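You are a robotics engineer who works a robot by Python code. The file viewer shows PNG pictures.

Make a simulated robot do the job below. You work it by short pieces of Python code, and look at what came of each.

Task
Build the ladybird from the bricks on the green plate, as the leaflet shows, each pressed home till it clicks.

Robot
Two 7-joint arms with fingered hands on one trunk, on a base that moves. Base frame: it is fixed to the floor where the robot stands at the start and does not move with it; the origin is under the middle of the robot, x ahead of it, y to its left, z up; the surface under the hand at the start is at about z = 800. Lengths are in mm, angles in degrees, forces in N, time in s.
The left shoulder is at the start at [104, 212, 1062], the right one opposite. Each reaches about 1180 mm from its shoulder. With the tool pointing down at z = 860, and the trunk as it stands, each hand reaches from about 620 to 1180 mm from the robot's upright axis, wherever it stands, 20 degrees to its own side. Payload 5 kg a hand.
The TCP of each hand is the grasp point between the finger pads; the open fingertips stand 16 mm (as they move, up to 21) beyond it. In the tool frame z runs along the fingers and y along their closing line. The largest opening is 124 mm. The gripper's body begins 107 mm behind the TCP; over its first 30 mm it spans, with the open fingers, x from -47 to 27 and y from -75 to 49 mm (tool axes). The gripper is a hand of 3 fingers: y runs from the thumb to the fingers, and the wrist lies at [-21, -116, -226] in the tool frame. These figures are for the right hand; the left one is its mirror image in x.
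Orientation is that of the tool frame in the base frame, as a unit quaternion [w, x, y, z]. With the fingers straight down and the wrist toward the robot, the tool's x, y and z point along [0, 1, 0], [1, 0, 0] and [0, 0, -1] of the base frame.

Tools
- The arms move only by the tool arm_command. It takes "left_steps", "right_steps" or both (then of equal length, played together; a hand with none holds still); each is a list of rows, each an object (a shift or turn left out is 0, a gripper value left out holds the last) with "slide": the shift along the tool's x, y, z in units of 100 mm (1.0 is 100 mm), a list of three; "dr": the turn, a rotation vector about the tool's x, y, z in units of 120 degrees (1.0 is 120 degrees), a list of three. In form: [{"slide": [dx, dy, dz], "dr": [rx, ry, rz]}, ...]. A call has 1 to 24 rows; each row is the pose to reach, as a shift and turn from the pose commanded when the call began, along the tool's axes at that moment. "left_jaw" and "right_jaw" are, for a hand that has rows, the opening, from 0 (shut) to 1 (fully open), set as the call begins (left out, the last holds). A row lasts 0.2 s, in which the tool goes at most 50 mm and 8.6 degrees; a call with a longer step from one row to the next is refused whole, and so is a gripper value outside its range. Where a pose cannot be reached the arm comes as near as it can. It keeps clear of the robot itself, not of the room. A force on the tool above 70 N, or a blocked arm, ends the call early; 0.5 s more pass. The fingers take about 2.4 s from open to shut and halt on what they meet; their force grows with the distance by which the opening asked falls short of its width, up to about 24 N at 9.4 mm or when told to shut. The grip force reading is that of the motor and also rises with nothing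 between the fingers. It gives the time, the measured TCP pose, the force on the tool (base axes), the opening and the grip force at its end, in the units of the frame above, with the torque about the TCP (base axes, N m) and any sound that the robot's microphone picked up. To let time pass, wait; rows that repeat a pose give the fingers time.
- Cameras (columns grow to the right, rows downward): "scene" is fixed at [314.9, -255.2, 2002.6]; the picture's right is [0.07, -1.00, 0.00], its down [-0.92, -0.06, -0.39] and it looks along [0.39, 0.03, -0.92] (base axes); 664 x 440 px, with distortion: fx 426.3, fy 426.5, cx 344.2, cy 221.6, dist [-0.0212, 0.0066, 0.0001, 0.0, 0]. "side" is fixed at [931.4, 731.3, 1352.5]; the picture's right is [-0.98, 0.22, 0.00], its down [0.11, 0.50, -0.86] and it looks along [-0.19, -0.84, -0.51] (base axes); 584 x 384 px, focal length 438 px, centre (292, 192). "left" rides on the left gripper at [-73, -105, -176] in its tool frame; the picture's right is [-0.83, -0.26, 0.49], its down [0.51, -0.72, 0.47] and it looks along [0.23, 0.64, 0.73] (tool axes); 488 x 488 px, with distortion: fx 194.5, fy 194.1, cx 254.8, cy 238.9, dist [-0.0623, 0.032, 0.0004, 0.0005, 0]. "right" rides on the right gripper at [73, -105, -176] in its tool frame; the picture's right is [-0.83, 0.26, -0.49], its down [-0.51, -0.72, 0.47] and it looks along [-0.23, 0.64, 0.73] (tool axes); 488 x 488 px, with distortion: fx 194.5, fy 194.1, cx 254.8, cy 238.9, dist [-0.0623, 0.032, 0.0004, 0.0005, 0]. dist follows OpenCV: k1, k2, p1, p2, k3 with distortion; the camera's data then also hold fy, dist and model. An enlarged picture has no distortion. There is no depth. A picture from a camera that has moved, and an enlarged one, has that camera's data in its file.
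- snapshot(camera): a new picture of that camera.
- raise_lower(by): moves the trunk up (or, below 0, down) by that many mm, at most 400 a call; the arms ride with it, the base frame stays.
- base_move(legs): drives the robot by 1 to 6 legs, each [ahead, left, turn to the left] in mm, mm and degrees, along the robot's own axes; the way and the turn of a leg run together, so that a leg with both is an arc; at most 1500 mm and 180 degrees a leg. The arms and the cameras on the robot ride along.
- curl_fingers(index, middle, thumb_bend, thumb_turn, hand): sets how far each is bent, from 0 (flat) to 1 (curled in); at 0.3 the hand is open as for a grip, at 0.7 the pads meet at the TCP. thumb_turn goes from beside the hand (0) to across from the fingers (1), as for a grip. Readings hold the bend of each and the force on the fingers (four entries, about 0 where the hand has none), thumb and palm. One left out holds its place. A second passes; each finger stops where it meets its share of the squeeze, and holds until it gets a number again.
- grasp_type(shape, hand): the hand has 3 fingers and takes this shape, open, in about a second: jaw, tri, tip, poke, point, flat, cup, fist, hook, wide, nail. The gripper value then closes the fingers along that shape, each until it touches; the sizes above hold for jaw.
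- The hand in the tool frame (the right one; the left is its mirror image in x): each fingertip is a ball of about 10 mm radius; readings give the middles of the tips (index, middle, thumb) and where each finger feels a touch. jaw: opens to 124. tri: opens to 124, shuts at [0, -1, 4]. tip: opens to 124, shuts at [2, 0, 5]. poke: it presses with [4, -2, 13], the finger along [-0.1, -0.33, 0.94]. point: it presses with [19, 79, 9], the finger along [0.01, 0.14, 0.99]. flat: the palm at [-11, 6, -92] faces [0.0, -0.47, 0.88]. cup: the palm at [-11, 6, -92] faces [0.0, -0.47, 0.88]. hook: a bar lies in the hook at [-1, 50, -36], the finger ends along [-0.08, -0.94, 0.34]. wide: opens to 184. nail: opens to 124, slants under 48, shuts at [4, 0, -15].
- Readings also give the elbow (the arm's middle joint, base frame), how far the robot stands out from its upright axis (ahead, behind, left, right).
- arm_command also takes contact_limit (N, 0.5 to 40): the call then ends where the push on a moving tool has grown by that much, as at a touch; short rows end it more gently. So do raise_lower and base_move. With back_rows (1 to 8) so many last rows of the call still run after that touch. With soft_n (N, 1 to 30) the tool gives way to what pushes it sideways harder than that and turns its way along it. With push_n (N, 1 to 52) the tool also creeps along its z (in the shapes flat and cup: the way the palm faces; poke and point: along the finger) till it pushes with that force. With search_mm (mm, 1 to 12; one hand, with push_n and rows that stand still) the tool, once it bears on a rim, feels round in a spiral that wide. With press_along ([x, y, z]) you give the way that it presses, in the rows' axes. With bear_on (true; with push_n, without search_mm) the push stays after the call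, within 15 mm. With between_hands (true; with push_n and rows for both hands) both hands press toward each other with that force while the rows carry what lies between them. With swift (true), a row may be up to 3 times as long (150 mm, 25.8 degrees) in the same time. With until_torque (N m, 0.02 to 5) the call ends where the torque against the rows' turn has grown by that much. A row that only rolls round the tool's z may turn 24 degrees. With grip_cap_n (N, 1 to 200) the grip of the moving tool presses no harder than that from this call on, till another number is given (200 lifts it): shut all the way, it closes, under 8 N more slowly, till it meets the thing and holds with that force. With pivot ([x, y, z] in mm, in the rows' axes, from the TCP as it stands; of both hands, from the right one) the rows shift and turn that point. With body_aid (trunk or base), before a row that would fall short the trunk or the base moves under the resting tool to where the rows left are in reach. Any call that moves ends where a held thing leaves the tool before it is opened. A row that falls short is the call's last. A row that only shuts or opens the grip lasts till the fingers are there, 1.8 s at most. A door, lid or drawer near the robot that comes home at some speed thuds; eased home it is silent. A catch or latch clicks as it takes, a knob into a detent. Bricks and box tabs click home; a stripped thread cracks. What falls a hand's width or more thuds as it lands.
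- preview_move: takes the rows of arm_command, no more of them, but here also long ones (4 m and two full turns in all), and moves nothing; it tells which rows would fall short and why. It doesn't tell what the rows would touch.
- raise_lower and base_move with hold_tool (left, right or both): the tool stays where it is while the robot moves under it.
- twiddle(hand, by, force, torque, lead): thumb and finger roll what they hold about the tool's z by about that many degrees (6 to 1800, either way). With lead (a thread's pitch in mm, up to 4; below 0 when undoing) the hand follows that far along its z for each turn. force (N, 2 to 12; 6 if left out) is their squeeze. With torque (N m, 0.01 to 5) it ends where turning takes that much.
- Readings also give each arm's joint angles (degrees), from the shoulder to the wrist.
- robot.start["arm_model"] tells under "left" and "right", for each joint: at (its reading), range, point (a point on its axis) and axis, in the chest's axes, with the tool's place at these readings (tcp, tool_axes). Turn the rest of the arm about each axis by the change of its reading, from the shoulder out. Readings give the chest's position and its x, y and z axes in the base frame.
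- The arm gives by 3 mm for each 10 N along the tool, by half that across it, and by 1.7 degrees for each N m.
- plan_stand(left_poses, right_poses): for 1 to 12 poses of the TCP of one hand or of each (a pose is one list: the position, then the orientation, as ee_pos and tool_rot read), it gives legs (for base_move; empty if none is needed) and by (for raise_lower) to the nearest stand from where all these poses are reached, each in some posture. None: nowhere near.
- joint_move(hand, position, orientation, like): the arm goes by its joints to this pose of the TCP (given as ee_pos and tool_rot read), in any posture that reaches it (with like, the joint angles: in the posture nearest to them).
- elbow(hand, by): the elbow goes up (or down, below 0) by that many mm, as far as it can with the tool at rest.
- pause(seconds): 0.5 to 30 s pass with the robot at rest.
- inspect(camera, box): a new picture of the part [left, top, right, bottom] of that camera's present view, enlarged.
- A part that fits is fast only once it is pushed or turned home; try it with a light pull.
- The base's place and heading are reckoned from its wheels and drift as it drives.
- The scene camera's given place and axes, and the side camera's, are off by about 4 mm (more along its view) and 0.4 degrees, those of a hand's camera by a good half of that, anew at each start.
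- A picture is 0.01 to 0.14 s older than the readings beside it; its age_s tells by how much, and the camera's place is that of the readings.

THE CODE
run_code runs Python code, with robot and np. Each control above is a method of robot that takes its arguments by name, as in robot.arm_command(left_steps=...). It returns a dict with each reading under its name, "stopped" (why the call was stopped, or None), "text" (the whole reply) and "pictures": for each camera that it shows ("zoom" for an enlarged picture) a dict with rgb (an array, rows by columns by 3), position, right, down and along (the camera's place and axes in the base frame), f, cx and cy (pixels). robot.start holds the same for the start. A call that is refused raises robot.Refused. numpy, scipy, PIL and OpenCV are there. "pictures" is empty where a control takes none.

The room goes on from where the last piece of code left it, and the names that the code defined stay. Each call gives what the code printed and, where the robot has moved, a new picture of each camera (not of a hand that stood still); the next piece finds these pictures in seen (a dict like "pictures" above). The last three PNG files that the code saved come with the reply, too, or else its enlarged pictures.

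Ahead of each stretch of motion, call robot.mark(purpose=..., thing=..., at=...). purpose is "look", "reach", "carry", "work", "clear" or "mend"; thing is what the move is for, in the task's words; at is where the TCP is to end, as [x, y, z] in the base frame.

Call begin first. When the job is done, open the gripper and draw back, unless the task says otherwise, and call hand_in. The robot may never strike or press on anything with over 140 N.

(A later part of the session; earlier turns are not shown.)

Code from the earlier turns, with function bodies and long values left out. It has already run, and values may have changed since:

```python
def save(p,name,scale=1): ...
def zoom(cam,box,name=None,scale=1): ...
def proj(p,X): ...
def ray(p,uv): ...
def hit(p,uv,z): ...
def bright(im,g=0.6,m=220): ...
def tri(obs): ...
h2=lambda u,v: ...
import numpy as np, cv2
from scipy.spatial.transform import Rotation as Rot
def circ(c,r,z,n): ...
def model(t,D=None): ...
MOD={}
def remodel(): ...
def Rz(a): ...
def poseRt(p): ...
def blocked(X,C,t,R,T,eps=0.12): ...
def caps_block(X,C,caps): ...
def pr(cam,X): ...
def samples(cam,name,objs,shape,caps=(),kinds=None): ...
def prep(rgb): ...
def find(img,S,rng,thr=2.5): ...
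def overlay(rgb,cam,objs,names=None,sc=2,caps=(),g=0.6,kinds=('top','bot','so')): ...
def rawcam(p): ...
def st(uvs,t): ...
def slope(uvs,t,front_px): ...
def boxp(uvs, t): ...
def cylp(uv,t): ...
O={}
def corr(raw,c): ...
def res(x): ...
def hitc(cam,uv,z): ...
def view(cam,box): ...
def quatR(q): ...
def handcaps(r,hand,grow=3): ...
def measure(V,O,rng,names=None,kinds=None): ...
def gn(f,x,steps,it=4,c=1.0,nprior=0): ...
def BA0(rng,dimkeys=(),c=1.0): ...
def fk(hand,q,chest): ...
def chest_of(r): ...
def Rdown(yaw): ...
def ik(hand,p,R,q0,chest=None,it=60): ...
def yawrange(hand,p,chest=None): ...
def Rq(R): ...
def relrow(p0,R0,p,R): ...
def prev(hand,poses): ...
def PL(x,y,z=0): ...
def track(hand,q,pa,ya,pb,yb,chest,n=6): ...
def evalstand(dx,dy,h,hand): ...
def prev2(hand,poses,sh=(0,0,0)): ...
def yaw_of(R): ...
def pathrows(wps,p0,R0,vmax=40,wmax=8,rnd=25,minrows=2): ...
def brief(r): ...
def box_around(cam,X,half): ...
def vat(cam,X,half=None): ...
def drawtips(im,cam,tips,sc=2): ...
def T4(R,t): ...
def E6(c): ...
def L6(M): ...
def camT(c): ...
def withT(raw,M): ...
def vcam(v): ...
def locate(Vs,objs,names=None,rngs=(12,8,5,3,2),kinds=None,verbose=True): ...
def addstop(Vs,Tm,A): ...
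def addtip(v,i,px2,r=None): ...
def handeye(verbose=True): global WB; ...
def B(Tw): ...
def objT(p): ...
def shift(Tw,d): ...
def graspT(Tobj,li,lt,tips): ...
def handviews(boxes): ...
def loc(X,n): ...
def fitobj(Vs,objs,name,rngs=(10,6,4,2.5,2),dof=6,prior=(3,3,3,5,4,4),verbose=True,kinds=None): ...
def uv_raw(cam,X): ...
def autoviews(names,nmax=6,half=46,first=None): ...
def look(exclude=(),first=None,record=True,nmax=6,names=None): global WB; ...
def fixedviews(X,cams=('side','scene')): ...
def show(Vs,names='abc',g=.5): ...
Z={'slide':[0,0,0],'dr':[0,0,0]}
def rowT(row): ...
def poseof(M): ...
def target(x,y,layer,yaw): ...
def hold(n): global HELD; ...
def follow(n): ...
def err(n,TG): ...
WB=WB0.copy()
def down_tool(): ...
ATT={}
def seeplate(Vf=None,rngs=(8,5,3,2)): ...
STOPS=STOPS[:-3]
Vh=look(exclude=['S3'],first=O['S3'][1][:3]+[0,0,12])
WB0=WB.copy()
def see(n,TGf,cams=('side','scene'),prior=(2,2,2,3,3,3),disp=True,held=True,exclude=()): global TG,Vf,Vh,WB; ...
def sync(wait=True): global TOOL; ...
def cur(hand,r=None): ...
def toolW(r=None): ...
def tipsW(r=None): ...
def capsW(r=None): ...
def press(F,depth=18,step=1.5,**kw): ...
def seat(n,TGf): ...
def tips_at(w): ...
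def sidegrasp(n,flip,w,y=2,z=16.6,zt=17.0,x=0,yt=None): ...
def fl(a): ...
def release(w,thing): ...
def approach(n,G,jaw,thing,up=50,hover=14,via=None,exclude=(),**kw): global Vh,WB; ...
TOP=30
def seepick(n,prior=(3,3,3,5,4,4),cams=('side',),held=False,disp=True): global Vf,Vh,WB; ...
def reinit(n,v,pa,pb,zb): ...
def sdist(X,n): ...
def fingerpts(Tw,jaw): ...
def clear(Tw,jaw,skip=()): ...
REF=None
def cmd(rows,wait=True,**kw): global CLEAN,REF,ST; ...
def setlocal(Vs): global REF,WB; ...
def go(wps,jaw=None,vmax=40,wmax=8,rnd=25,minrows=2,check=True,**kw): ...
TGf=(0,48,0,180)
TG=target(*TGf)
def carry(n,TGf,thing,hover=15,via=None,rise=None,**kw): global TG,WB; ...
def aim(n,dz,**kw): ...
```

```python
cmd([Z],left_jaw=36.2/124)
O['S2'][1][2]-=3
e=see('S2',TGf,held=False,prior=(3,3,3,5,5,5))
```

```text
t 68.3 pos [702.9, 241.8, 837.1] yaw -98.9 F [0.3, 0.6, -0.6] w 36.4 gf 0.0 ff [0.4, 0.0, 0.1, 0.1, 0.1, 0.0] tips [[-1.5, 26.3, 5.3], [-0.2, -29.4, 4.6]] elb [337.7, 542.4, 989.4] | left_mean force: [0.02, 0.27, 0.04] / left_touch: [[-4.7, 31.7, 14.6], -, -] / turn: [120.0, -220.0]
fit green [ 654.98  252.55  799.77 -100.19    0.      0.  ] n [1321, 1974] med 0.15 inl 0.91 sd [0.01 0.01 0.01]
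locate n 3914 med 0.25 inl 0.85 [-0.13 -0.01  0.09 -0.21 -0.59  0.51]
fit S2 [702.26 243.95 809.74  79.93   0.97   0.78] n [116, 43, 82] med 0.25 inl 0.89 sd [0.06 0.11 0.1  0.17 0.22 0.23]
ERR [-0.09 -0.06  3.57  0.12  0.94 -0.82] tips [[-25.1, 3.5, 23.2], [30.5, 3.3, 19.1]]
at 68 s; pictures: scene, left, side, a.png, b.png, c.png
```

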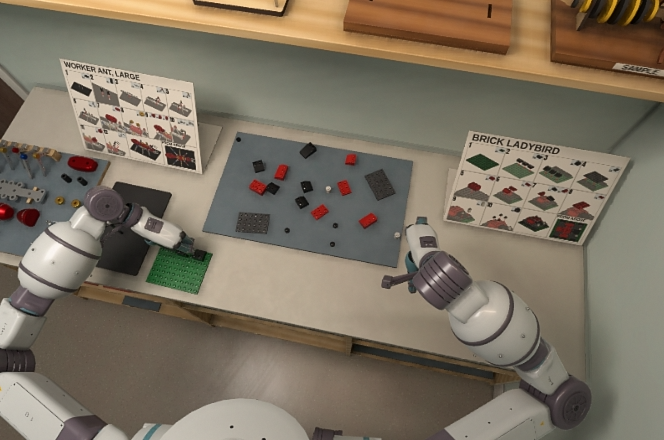

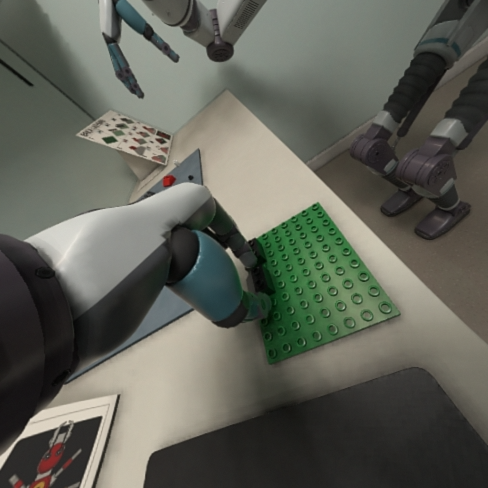

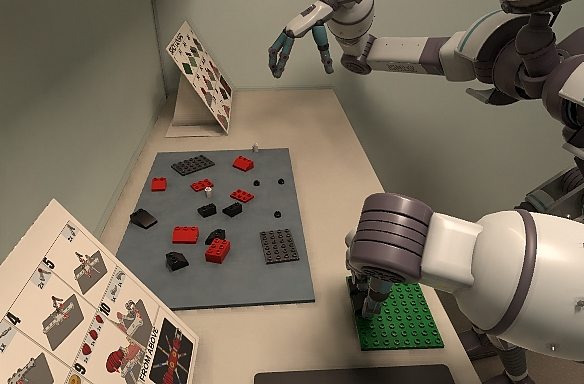

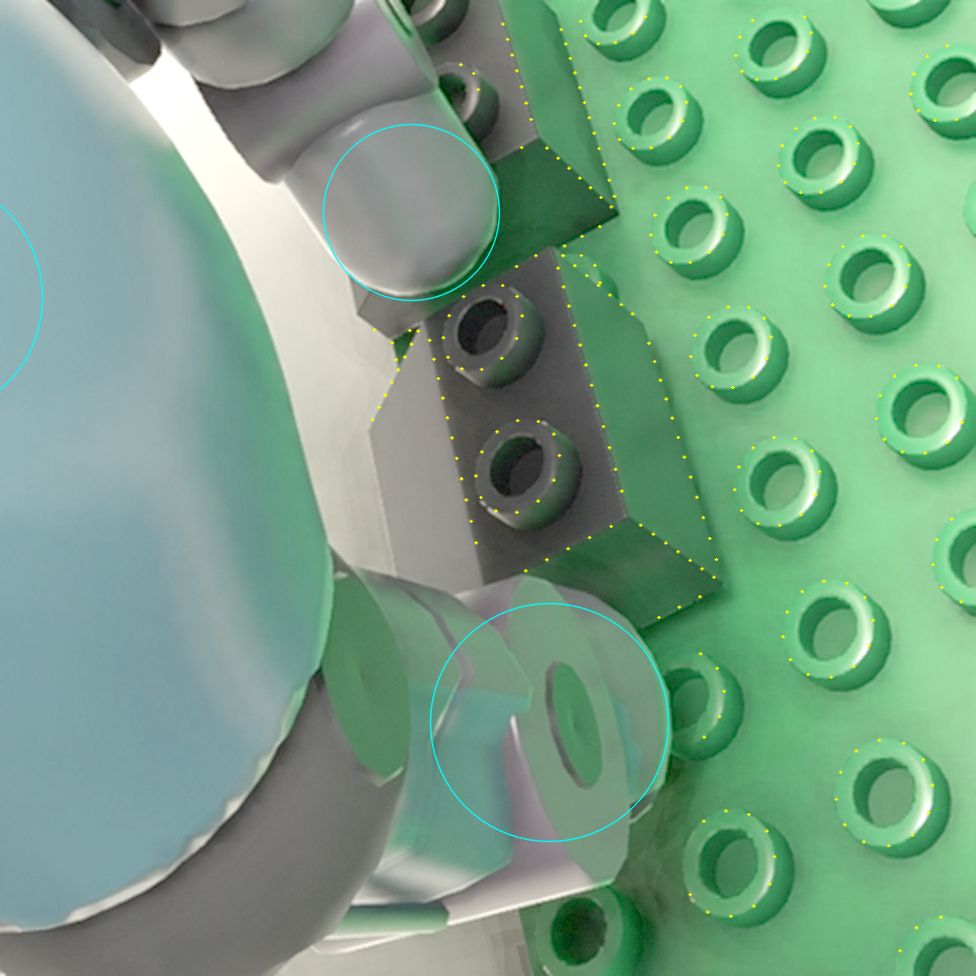

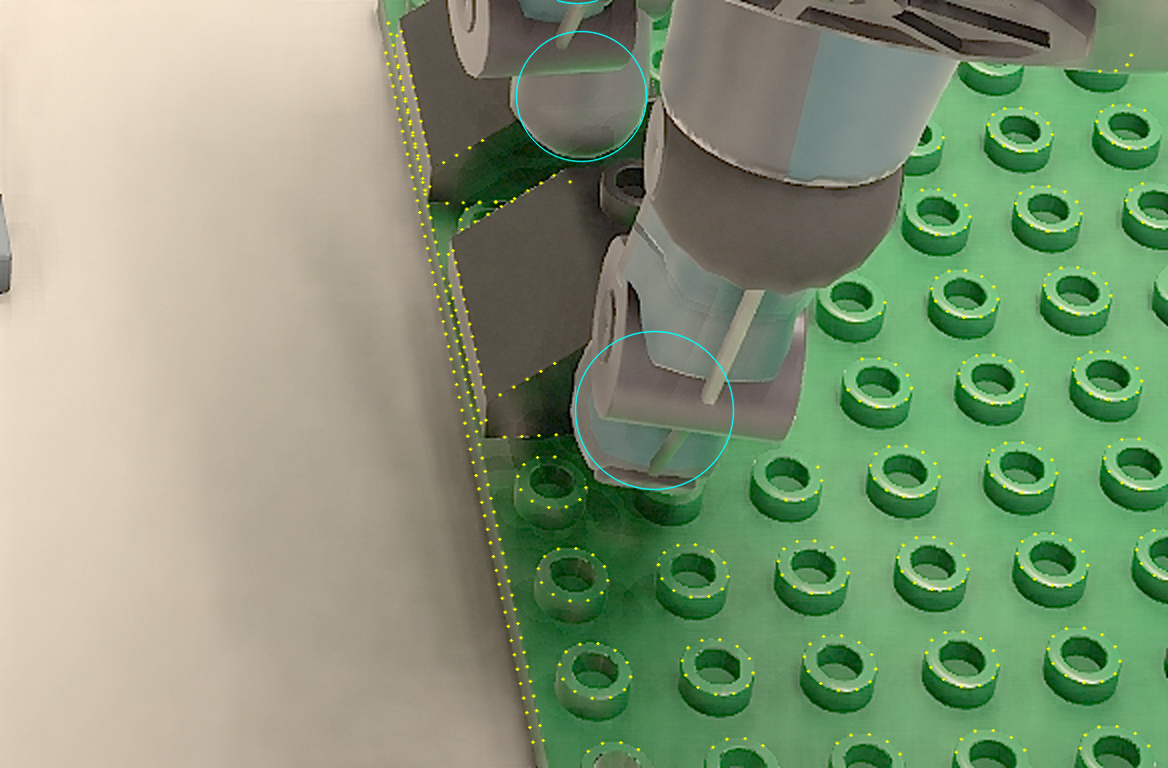

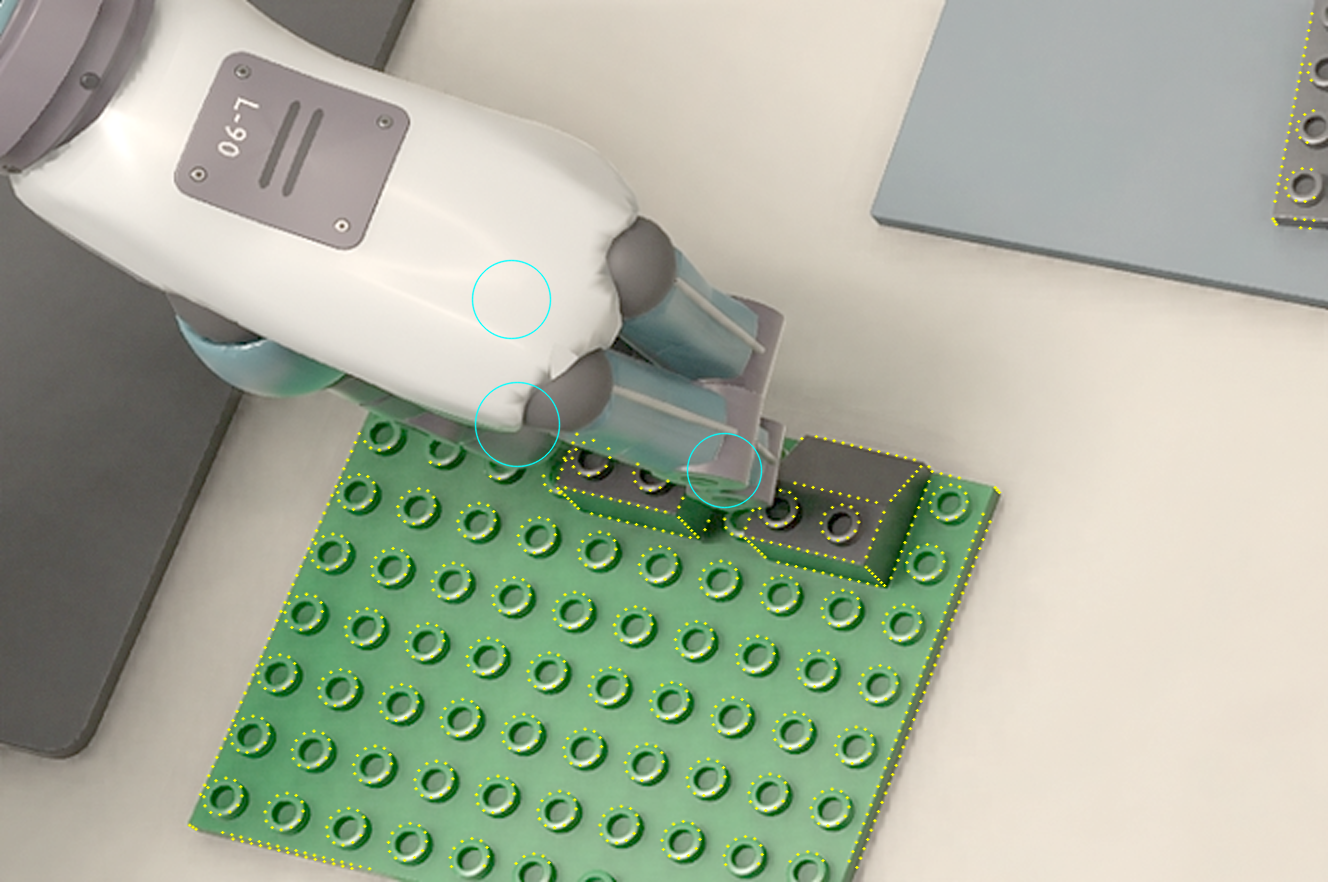

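```python
def presspose(TGm,x,y,ztop,yaw_local,gap=23):
    """shut pinch, level, tips' middles at height ztop over the part's base, centred on (x,y); index toward yaw_local"""
    d=Rz(yaw_local)@[gap/2,0,0]
    return graspT(TGm,np.array([x,y,ztop])+d,np.array([x,y,ztop+.7])-d,(np.array([-2.,gap/2-.7,5.5]),np.array([0.2,-gap/2-.7,4.3])))
robot.mark(purpose='work',thing='black slope brick',at=fl(cur('left')[0]))
Gq=presspose(TG,0,-4.5,29+3.5+3,180); print(yaw_of(Gq),Gq[:3,3]-REF[:3,3])
go([B(shift(REF,(0,0,12)))],vmax=10,check=False)
go([B(Gq)],jaw=2/124,grip_cap_n=15,vmax=4,check=False,minrows=3)
e=see('S2',TGf,held=False)
```

```text
-94.72786033982555 [ 7.16 -2.67 10.94]
t 69.2 pos [702.0, 241.4, 847.3] yaw -98.9 F [-1.1, 0.2, -0.7] w 36.8 gf 0.2 ff [0.0, 0.0, 0.0, 0.1, 0.0, 0.0] tips [[-0.9, 28.3, 5.5], [-0.2, -29.4, 4.6]] elb [337.8, 542.4, 991.7] | turn: [120.0, -220.0]
t 70.5 pos [710.5, 240.3, 846.7] yaw -94.6 F [-0.1, -1.0, 0.8] w 11.5 gf 0.1 ff [0.0, 0.1, 0.0, 0.1, 0.2, 0.1] tips [[-2.8, 14.8, 5.2], [-0.3, -15.6, 2.9]] elb [343.9, 538.0, 994.3] | turn: [120.0, -210.0]
fit green [ 655.03  252.36  799.77 -100.22    0.      0.  ] n [1528, 2075] med 0.15 inl 0.92 sd [0.01 0.01 0.01]
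locate n 4383 med 0.34 inl 0.80 [ 0.11  0.1  -0.01 -0.21 -0.9  -0.79]
fit S2 [702.27 243.76 809.7   79.84   0.99   1.  ] n [107, 51, 108] med 0.23 inl 0.93 sd [0.07 0.1  0.1  0.17 0.26 0.24]
ERR [-0.08 -0.02  3.53  0.06  1.16 -0.8 ] tips [[-14.1, -3.6, 31.9], [16.5, -3.1, 33.2]]
at 71 s; pictures: scene, left, side, a.png, b.png, c.png
```

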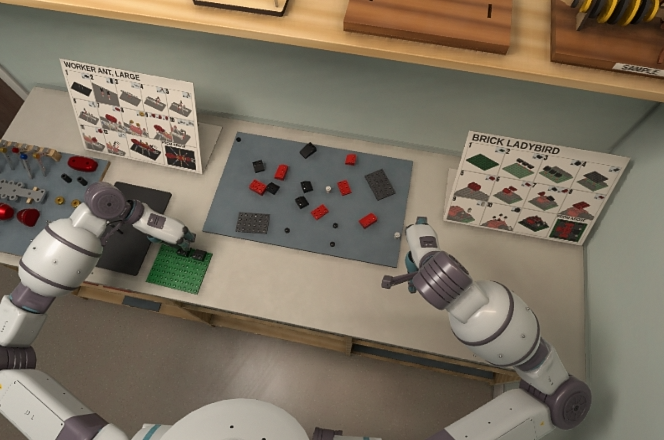

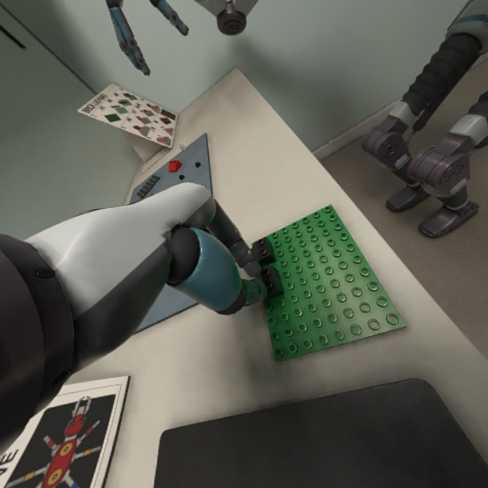

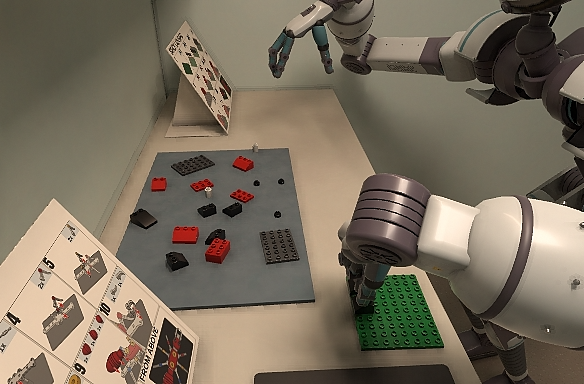

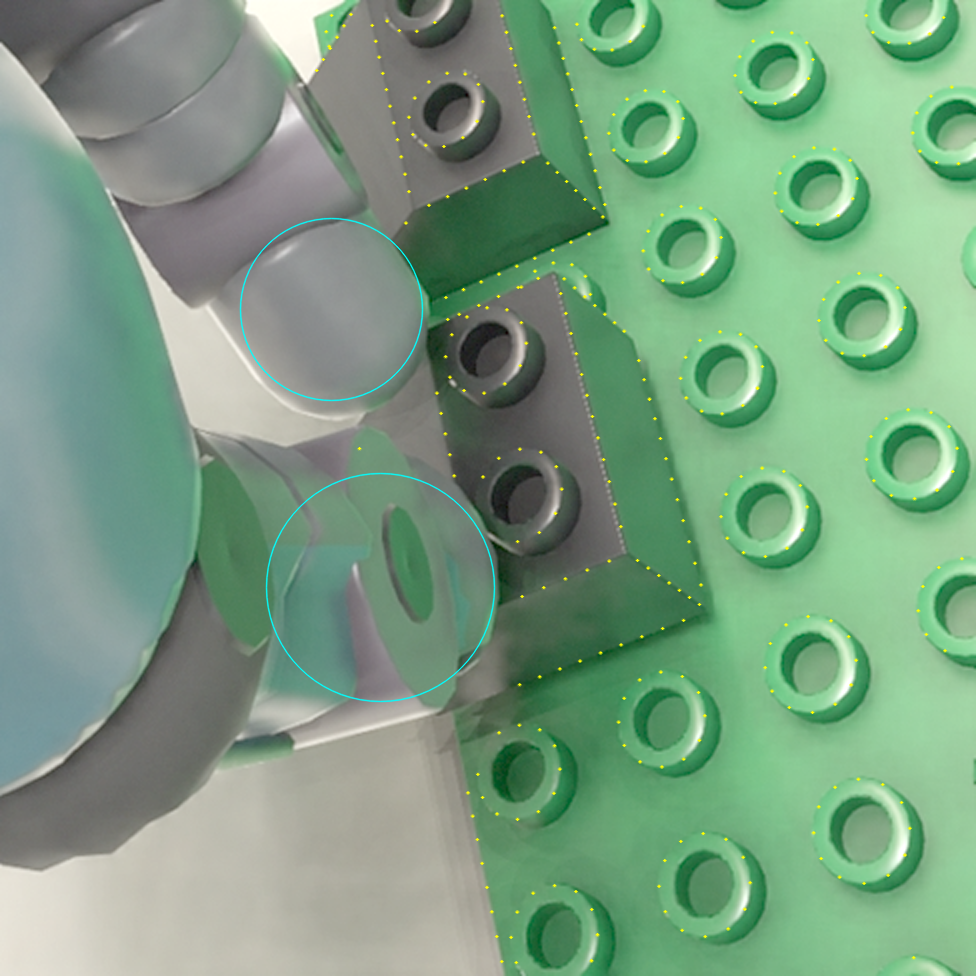

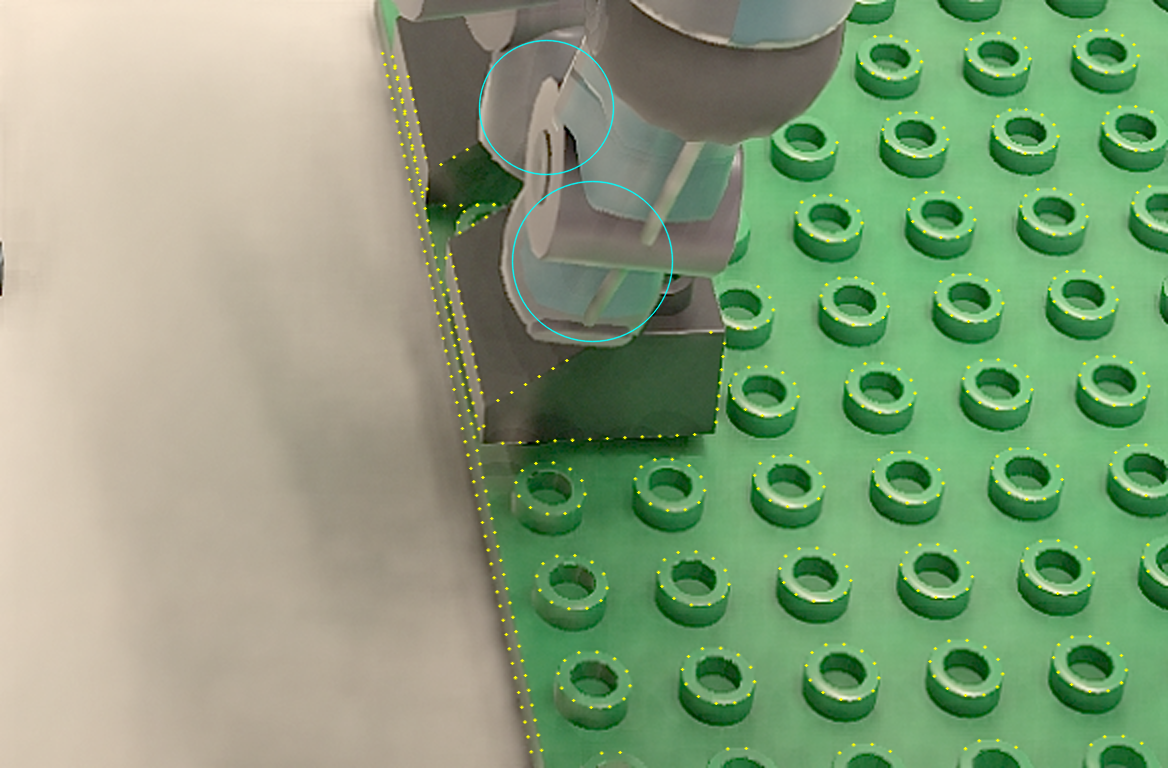

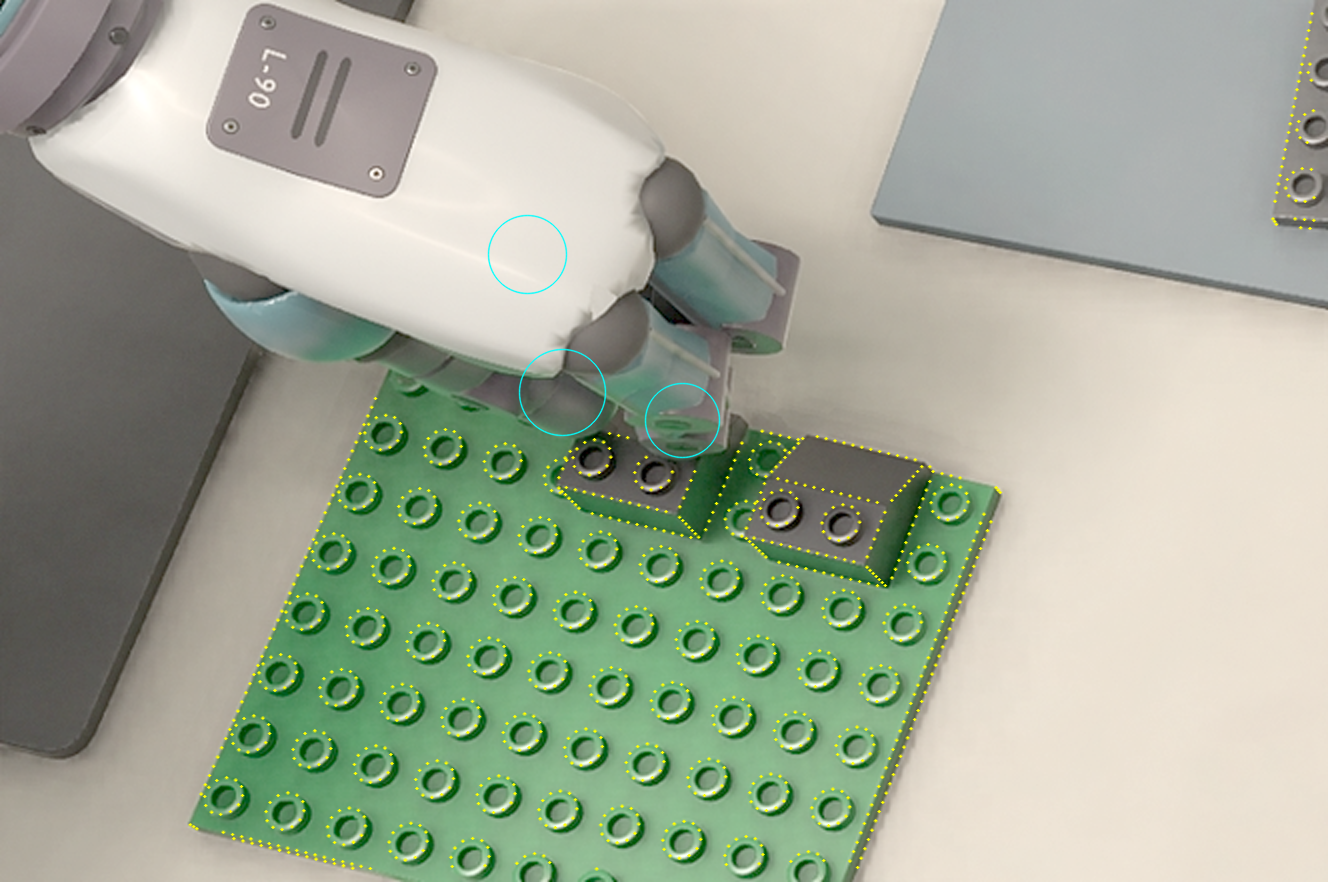

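```python
press(36,depth=32,step=2)
e=see('S2',TGf,held=False,prior=(3,3,3,3,3,3))
```

```text
t 74.0 pos [708.5, 237.8, 837.6] yaw -94.5 F [-0.3, -1.3, 0.7] w 0.2 gf 15.0 ff [0.1, 0.0, 0.0, 0.0, 0.0, 0.1] tips [[-4.1, 5.3, 4.8], [0.9, -8.0, 2.7]] elb [343.8, 542.3, 990.3] STOPPED:stopped in row 14 (left hand): force | turn: [120.0, -210.0] / heard: click
fit green [ 656.6   252.72  799.77 -100.54    0.      0.  ] n [630, 1148] med 0.30 inl 0.80 sd [0.02 0.03 0.02]
locate n 1756 med 0.47 inl 0.67 [-0.1  -0.15 -0.1   1.91 -1.12 -0.29]
fit S2 [701.52 242.35 810.2   79.69  -0.42  -0.24] n [35, 13, 49] med 0.27 inl 0.75 sd [0.14 0.17 0.17 0.43 0.56 0.5 ]
ERR [-1.97  1.94  4.03  0.23 -0.31  0.37] tips [[-3.0, 0.3, 23.5], [10.8, -3.2, 25.4]]
at 74 s; pictures: scene, left, side, a.png, b.png, c.png
```

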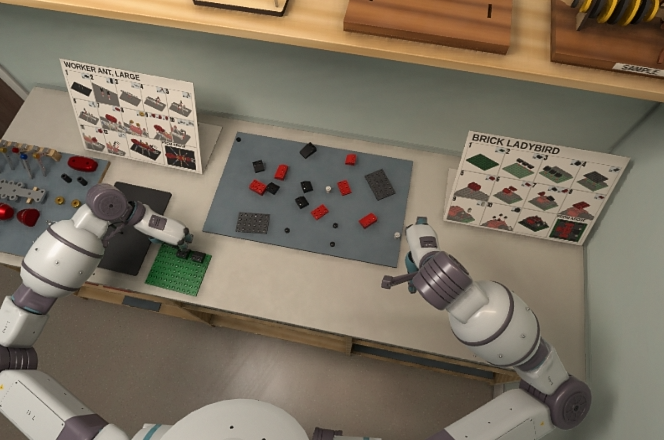

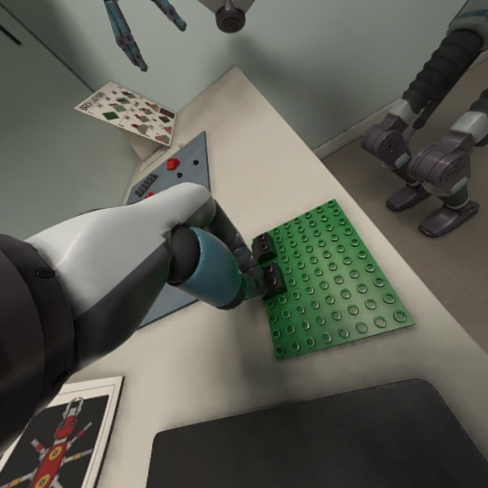

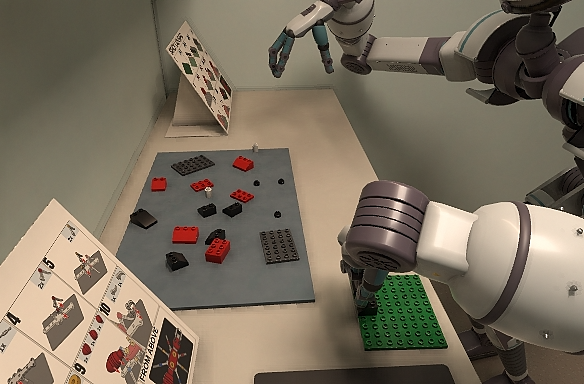

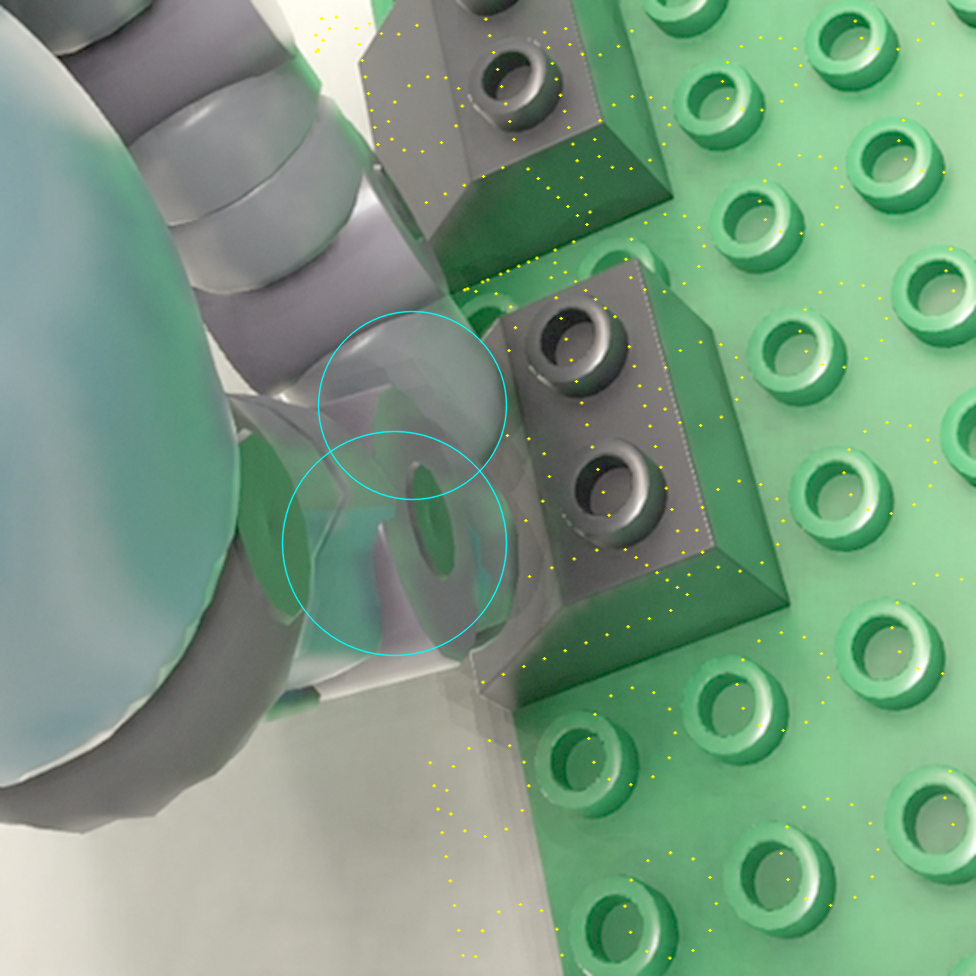

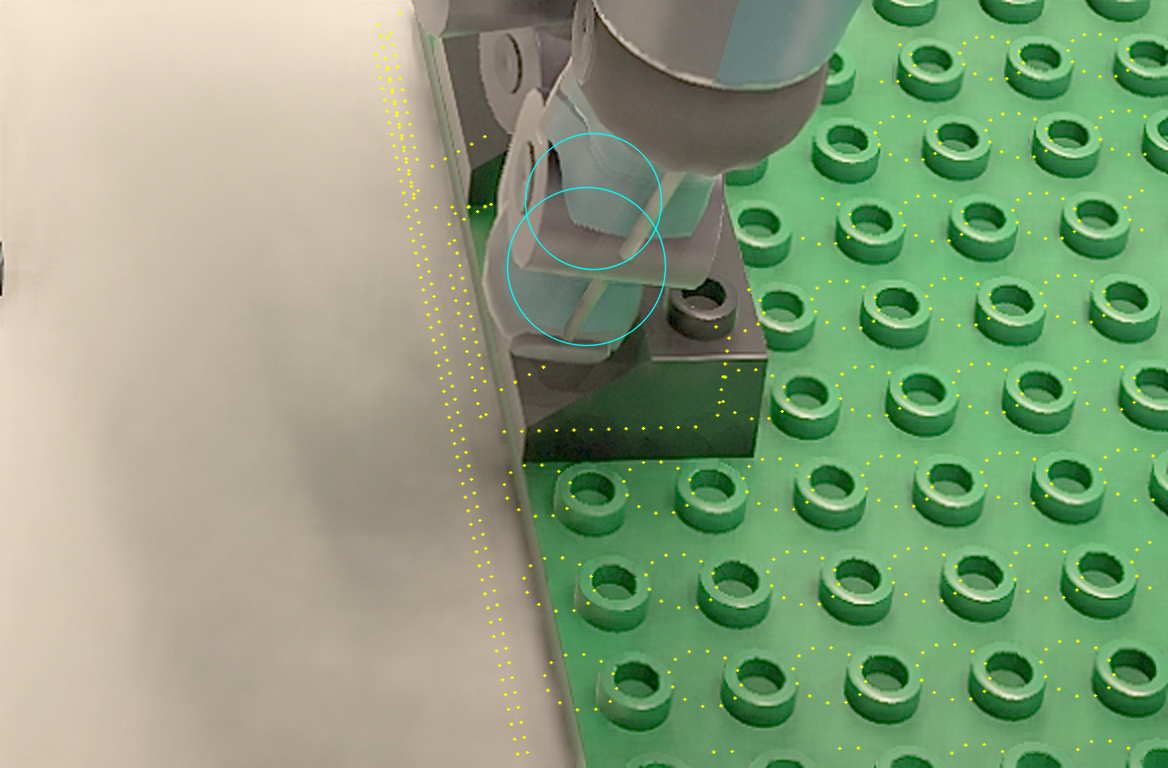

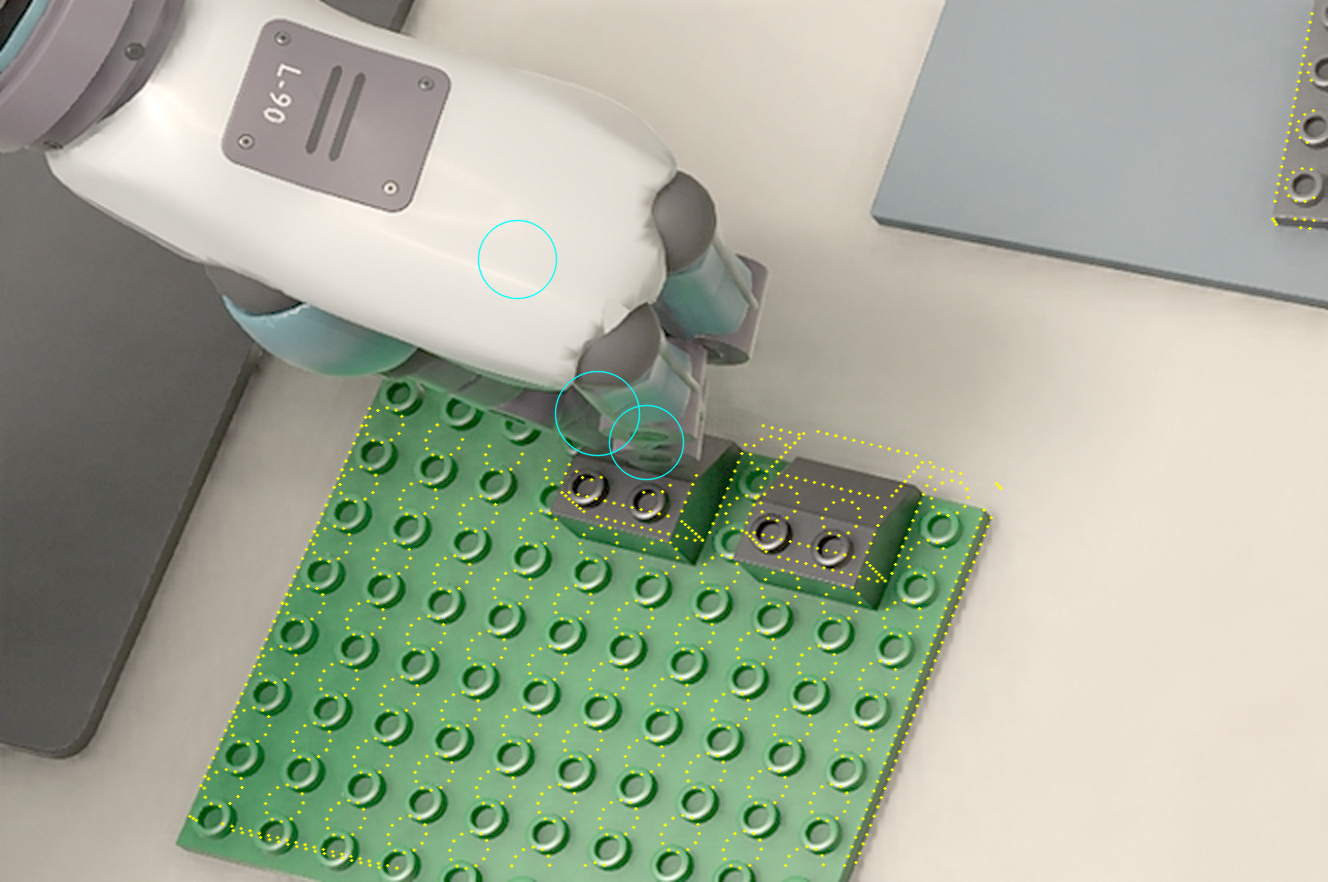

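```python
STOPS.pop()
def coarse(Vs,name,rng=9,yaws=(-3,-1.5,0,1.5,3),step=0.75,dzs=(0,)):
    p=np.array(O[name][1],float); data=[]
    for v in Vs:
        cam=vcam(v); S=samples(cam,name,O,v['rgb'].shape,v['caps'],('top','bot','so','si'))
        if len(S['uv'])<10: continue
        k=np.random.default_rng(0).permutation(len(S['uv']))[:500]
        g=cv2.GaussianBlur(v['img'],(0,0),1.0); gx=cv2.Sobel(g,cv2.CV_32F,1,0)/8; gy=cv2.Sobel(g,cv2.CV_32F,0,1)/8
        data.append((cam,S['L'][k],S['n'][k],gx,gy))
    d=np.arange(-rng,rng+.01,step); best=(-1,None)
    for dz in dzs:
      D=np.stack(np.meshgrid(d,d,[dz]),-1).reshape(-1,3)
      for dy in yaws:
        q=p.copy(); q[3]+=dy; R,t=poseRt(q); sc=0
        for cam,L,n,gx,gy in data:
            uv=pr(cam,(L@R.T+t)[None]+D[:,None]).astype(np.float32)
            a=cv2.remap(gx,uv[...,0],uv[...,1],cv2.INTER_LINEAR); b=cv2.remap(gy,uv[...,0],uv[...,1],cv2.INTER_LINEAR)
            sc=sc+np.minimum(np.sqrt(((a*n[None,:,0,None]+b*n[None,:,1,None])**2).mean(2)),7).sum(1)
        k=np.argmax(sc)
        if sc[k]>best[0]: q[:3]+=D[k]; best=(sc[k],q)
    O[name][1]=best[1]; return best[1]-p
def seeplate(Vf=None,rngs=(4,3,2)):
    Vf=Vf or fixedviews(O['green'][1][:3]+[0,0,6])
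    coarse(Vf,'green',rng=9,yaws=(-2,-1,0,1,2)); Tg=objT(O['green'][1])
    for n,M in ATT.items(): O[n][1]=poseof(Tg@M)
    fitobj(Vf,O,'green',dof=3,rngs=rngs); Tg=objT(O['green'][1])
    for n,M in ATT.items(): O[n][1]=poseof(Tg@M)
    return Vf
seat('S2',TGf); O['green'][1][:2]=[652,252.4]
seeplate()
e=see('S2',TGf,held=False,prior=(3,3,3,3,3,3))
```

```text
fit green [ 649.49  254.06  799.77 -100.57    0.      0.  ] n [1528, 2087] med 0.16 inl 0.92 sd [0.01 0.01 0.01]
fit green [ 649.5   254.07  799.77 -100.57    0.      0.  ] n [1546, 2094] med 0.14 inl 0.92 sd [0.01 0.01 0.01]
locate n 4331 med 0.32 inl 0.80 [ 0.1   0.05 -0.03 -1.15  0.79  1.22]
fit S2 [696.67 245.15 806.12  79.43  -0.26   0.12] n [116, 67, 129] med 0.23 inl 0.85 sd [0.06 0.06 0.07 0.14 0.19 0.19]
ERR [-0.12 -0.01 -0.05 -0.    0.07  0.28] tips [[-5.4, -7.8, 27.0], [8.4, -11.4, 28.8]]
at 74 s; pictures: a.png, b.png, c.png
```

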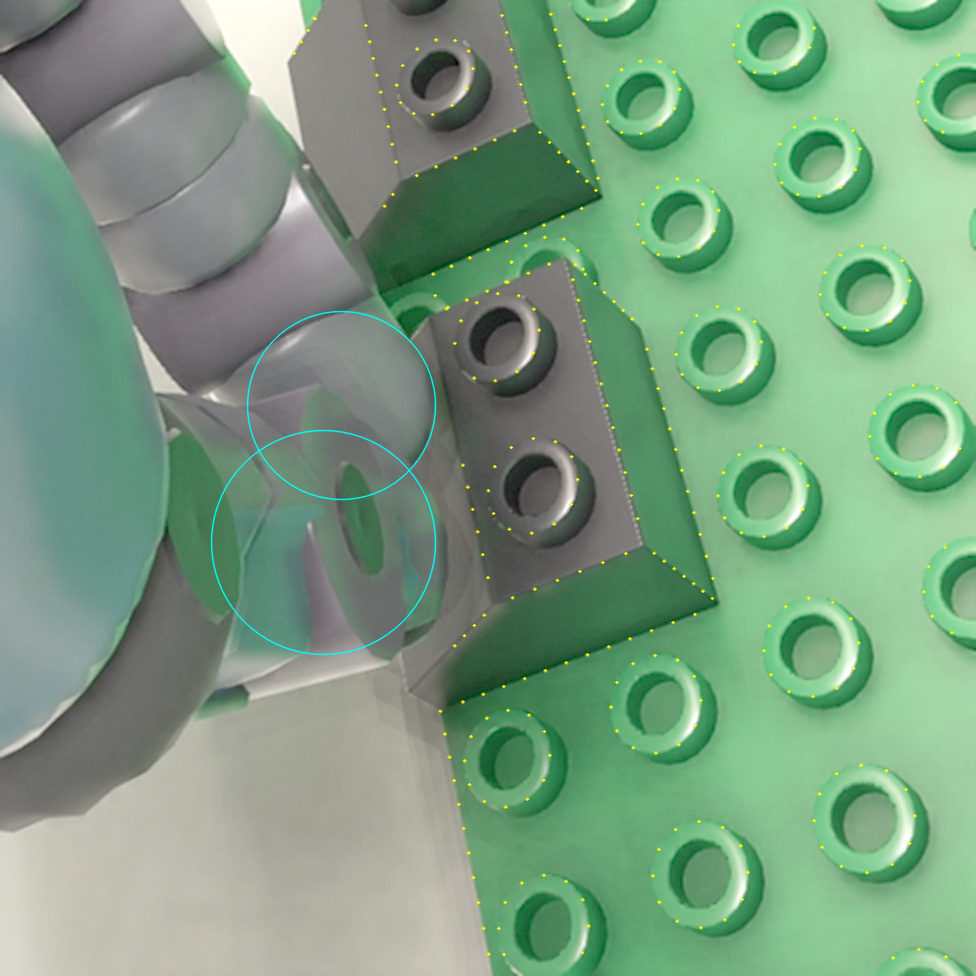

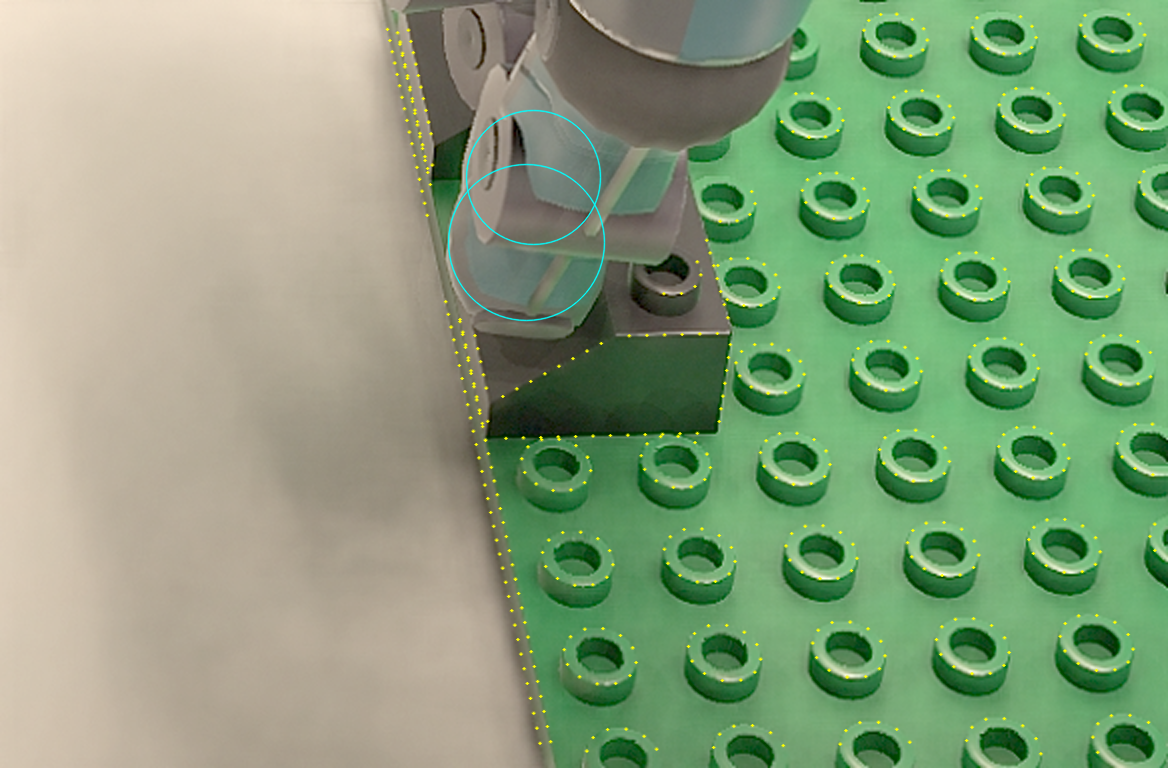

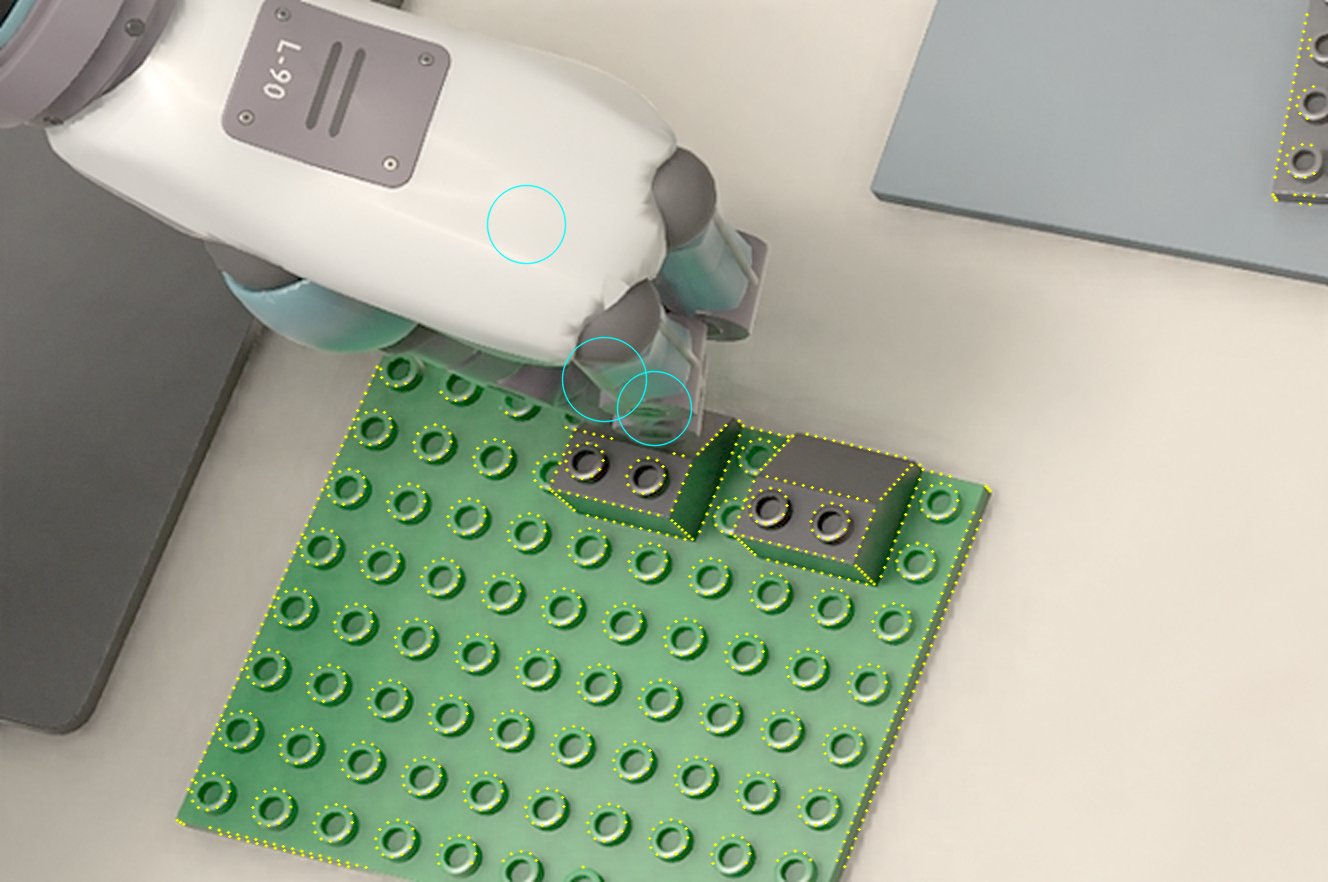

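```python
def yawvia(Ta,Tb,ya,yb,z,fr=(1/3,2/3)):
    return [T4(Rdown(ya+(yb-ya)*f),np.r_[(Ta[:3,3]+(Tb[:3,3]-Ta[:3,3])*f)[:2],z]) for f in fr]
def approach(n,G,jaw,thing,up=45,hover=10,yb=None,exclude=(),**kw):
    global WB,Vh
    Tw=REF if REF is not None else toolW(); WB=WB0.copy(); zt=max(Tw[2,3]+30,G[2,3]+up,O['green'][1][2]+TOP+45)
    robot.mark(purpose='reach',thing=thing,at=fl(B(G)[0]))
    via=yawvia(Tw,G,yb[0],yb[1],zt) if yb else []
    w=[B(shift(Tw,(0,0,zt-Tw[2,3])))]+[B(v) for v in via]+[B(shift(G,(0,0,zt-G[2,3]))),B(shift(G,(0,0,hover)))]
    go(w,jaw=jaw/124,**kw); seeplate()
    Vh=look(first=O[n][1][:3]+[0,0,MOD[O[n][0]]['H']*.7],exclude=exclude); print('tips',loc(tipsW(),n)[[0,2]].round(1).tolist(),'to go',G[:3,3]-toolW()[:3,3])
def go(wps,jaw=None,vmax=40,wmax=8,rnd=25,minrows=2,check=True,**kw):
    p0,R0=B(REF) if REF is not None else cur('left'); poses=pathrows(wps,p0,R0,vmax,wmax,rnd,minrows)
    nch=int(np.ceil(len(poses)/24)); 
    if nch==1 and np.degrees(max(Rot.from_matrix(R0.T@R).magnitude() for _,R in poses))>170: nch=2
    per=int(np.ceil(len(poses)/nch))
    if per>21: 
        if max(np.degrees(Rot.from_matrix((poses[i-1][1] if i else R0).T@R).magnitude()) for i in range(0,len(poses),per) for _,R in poses[i:i+per])>170: per=int(np.ceil(len(poses)/(nch+1)))
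    for i in range(0,len(poses),per):
        rows=[relrow(p0,R0,p,R) for p,R in poses[i:i+per]]
        if check and len(poses)>4:
            tx=robot.preview_move(left_steps=rows)['text'].split('\n')[0]
            if 'every row' not in tx: raise RuntimeError(tx)
        k2=dict(kw)
        if jaw is not None and i==0: k2['left_jaw']=float(jaw)
        r=cmd(rows,wait=i+per>=len(poses),**k2)
        if r['stopped']: return r
        p0,R0=poses[min(i+per,len(poses))-1]
    return r
G=sidegrasp('S6',True,31.6,y=4,z=19.0,zt=17); print(yaw_of(G),clear(G,42))
approach('S6',G,42,'black slope brick')
show([Vh[0]])
```

```text
-142.41671138299898 {'S6': [4.8, 4.9, 26.2, 25.2]}
t 77.1 pos [882.5, -92.0, 841.0] yaw -142.5 F [-0.3, -0.2, 0.3] w 40.9 gf 0.0 ff [0.0, 0.0, 0.0, 0.0, 0.0, 0.0] tips [[-0.9, 30.6, 5.0], [0.3, -32.4, 3.9]] elb [613.2, 179.9, 1010.6] | turn: [60.0, -280.0]
fit green [ 649.5   254.08  799.77 -100.58    0.      0.  ] n [1685, 718] med 0.15 inl 0.91 sd [0.01 0.01 0.01]
locate n 166 med 0.39 inl 0.72 [ 0.52 -0.18 -0.43 -0.46  2.55 -2.7 ]
tips [[-32.6, 2.6, 31.9], [30.3, 3.7, 28.0]] to go [  1.34   1.63 -11.75]
at 77 s; pictures: scene, left, side, a.png
```

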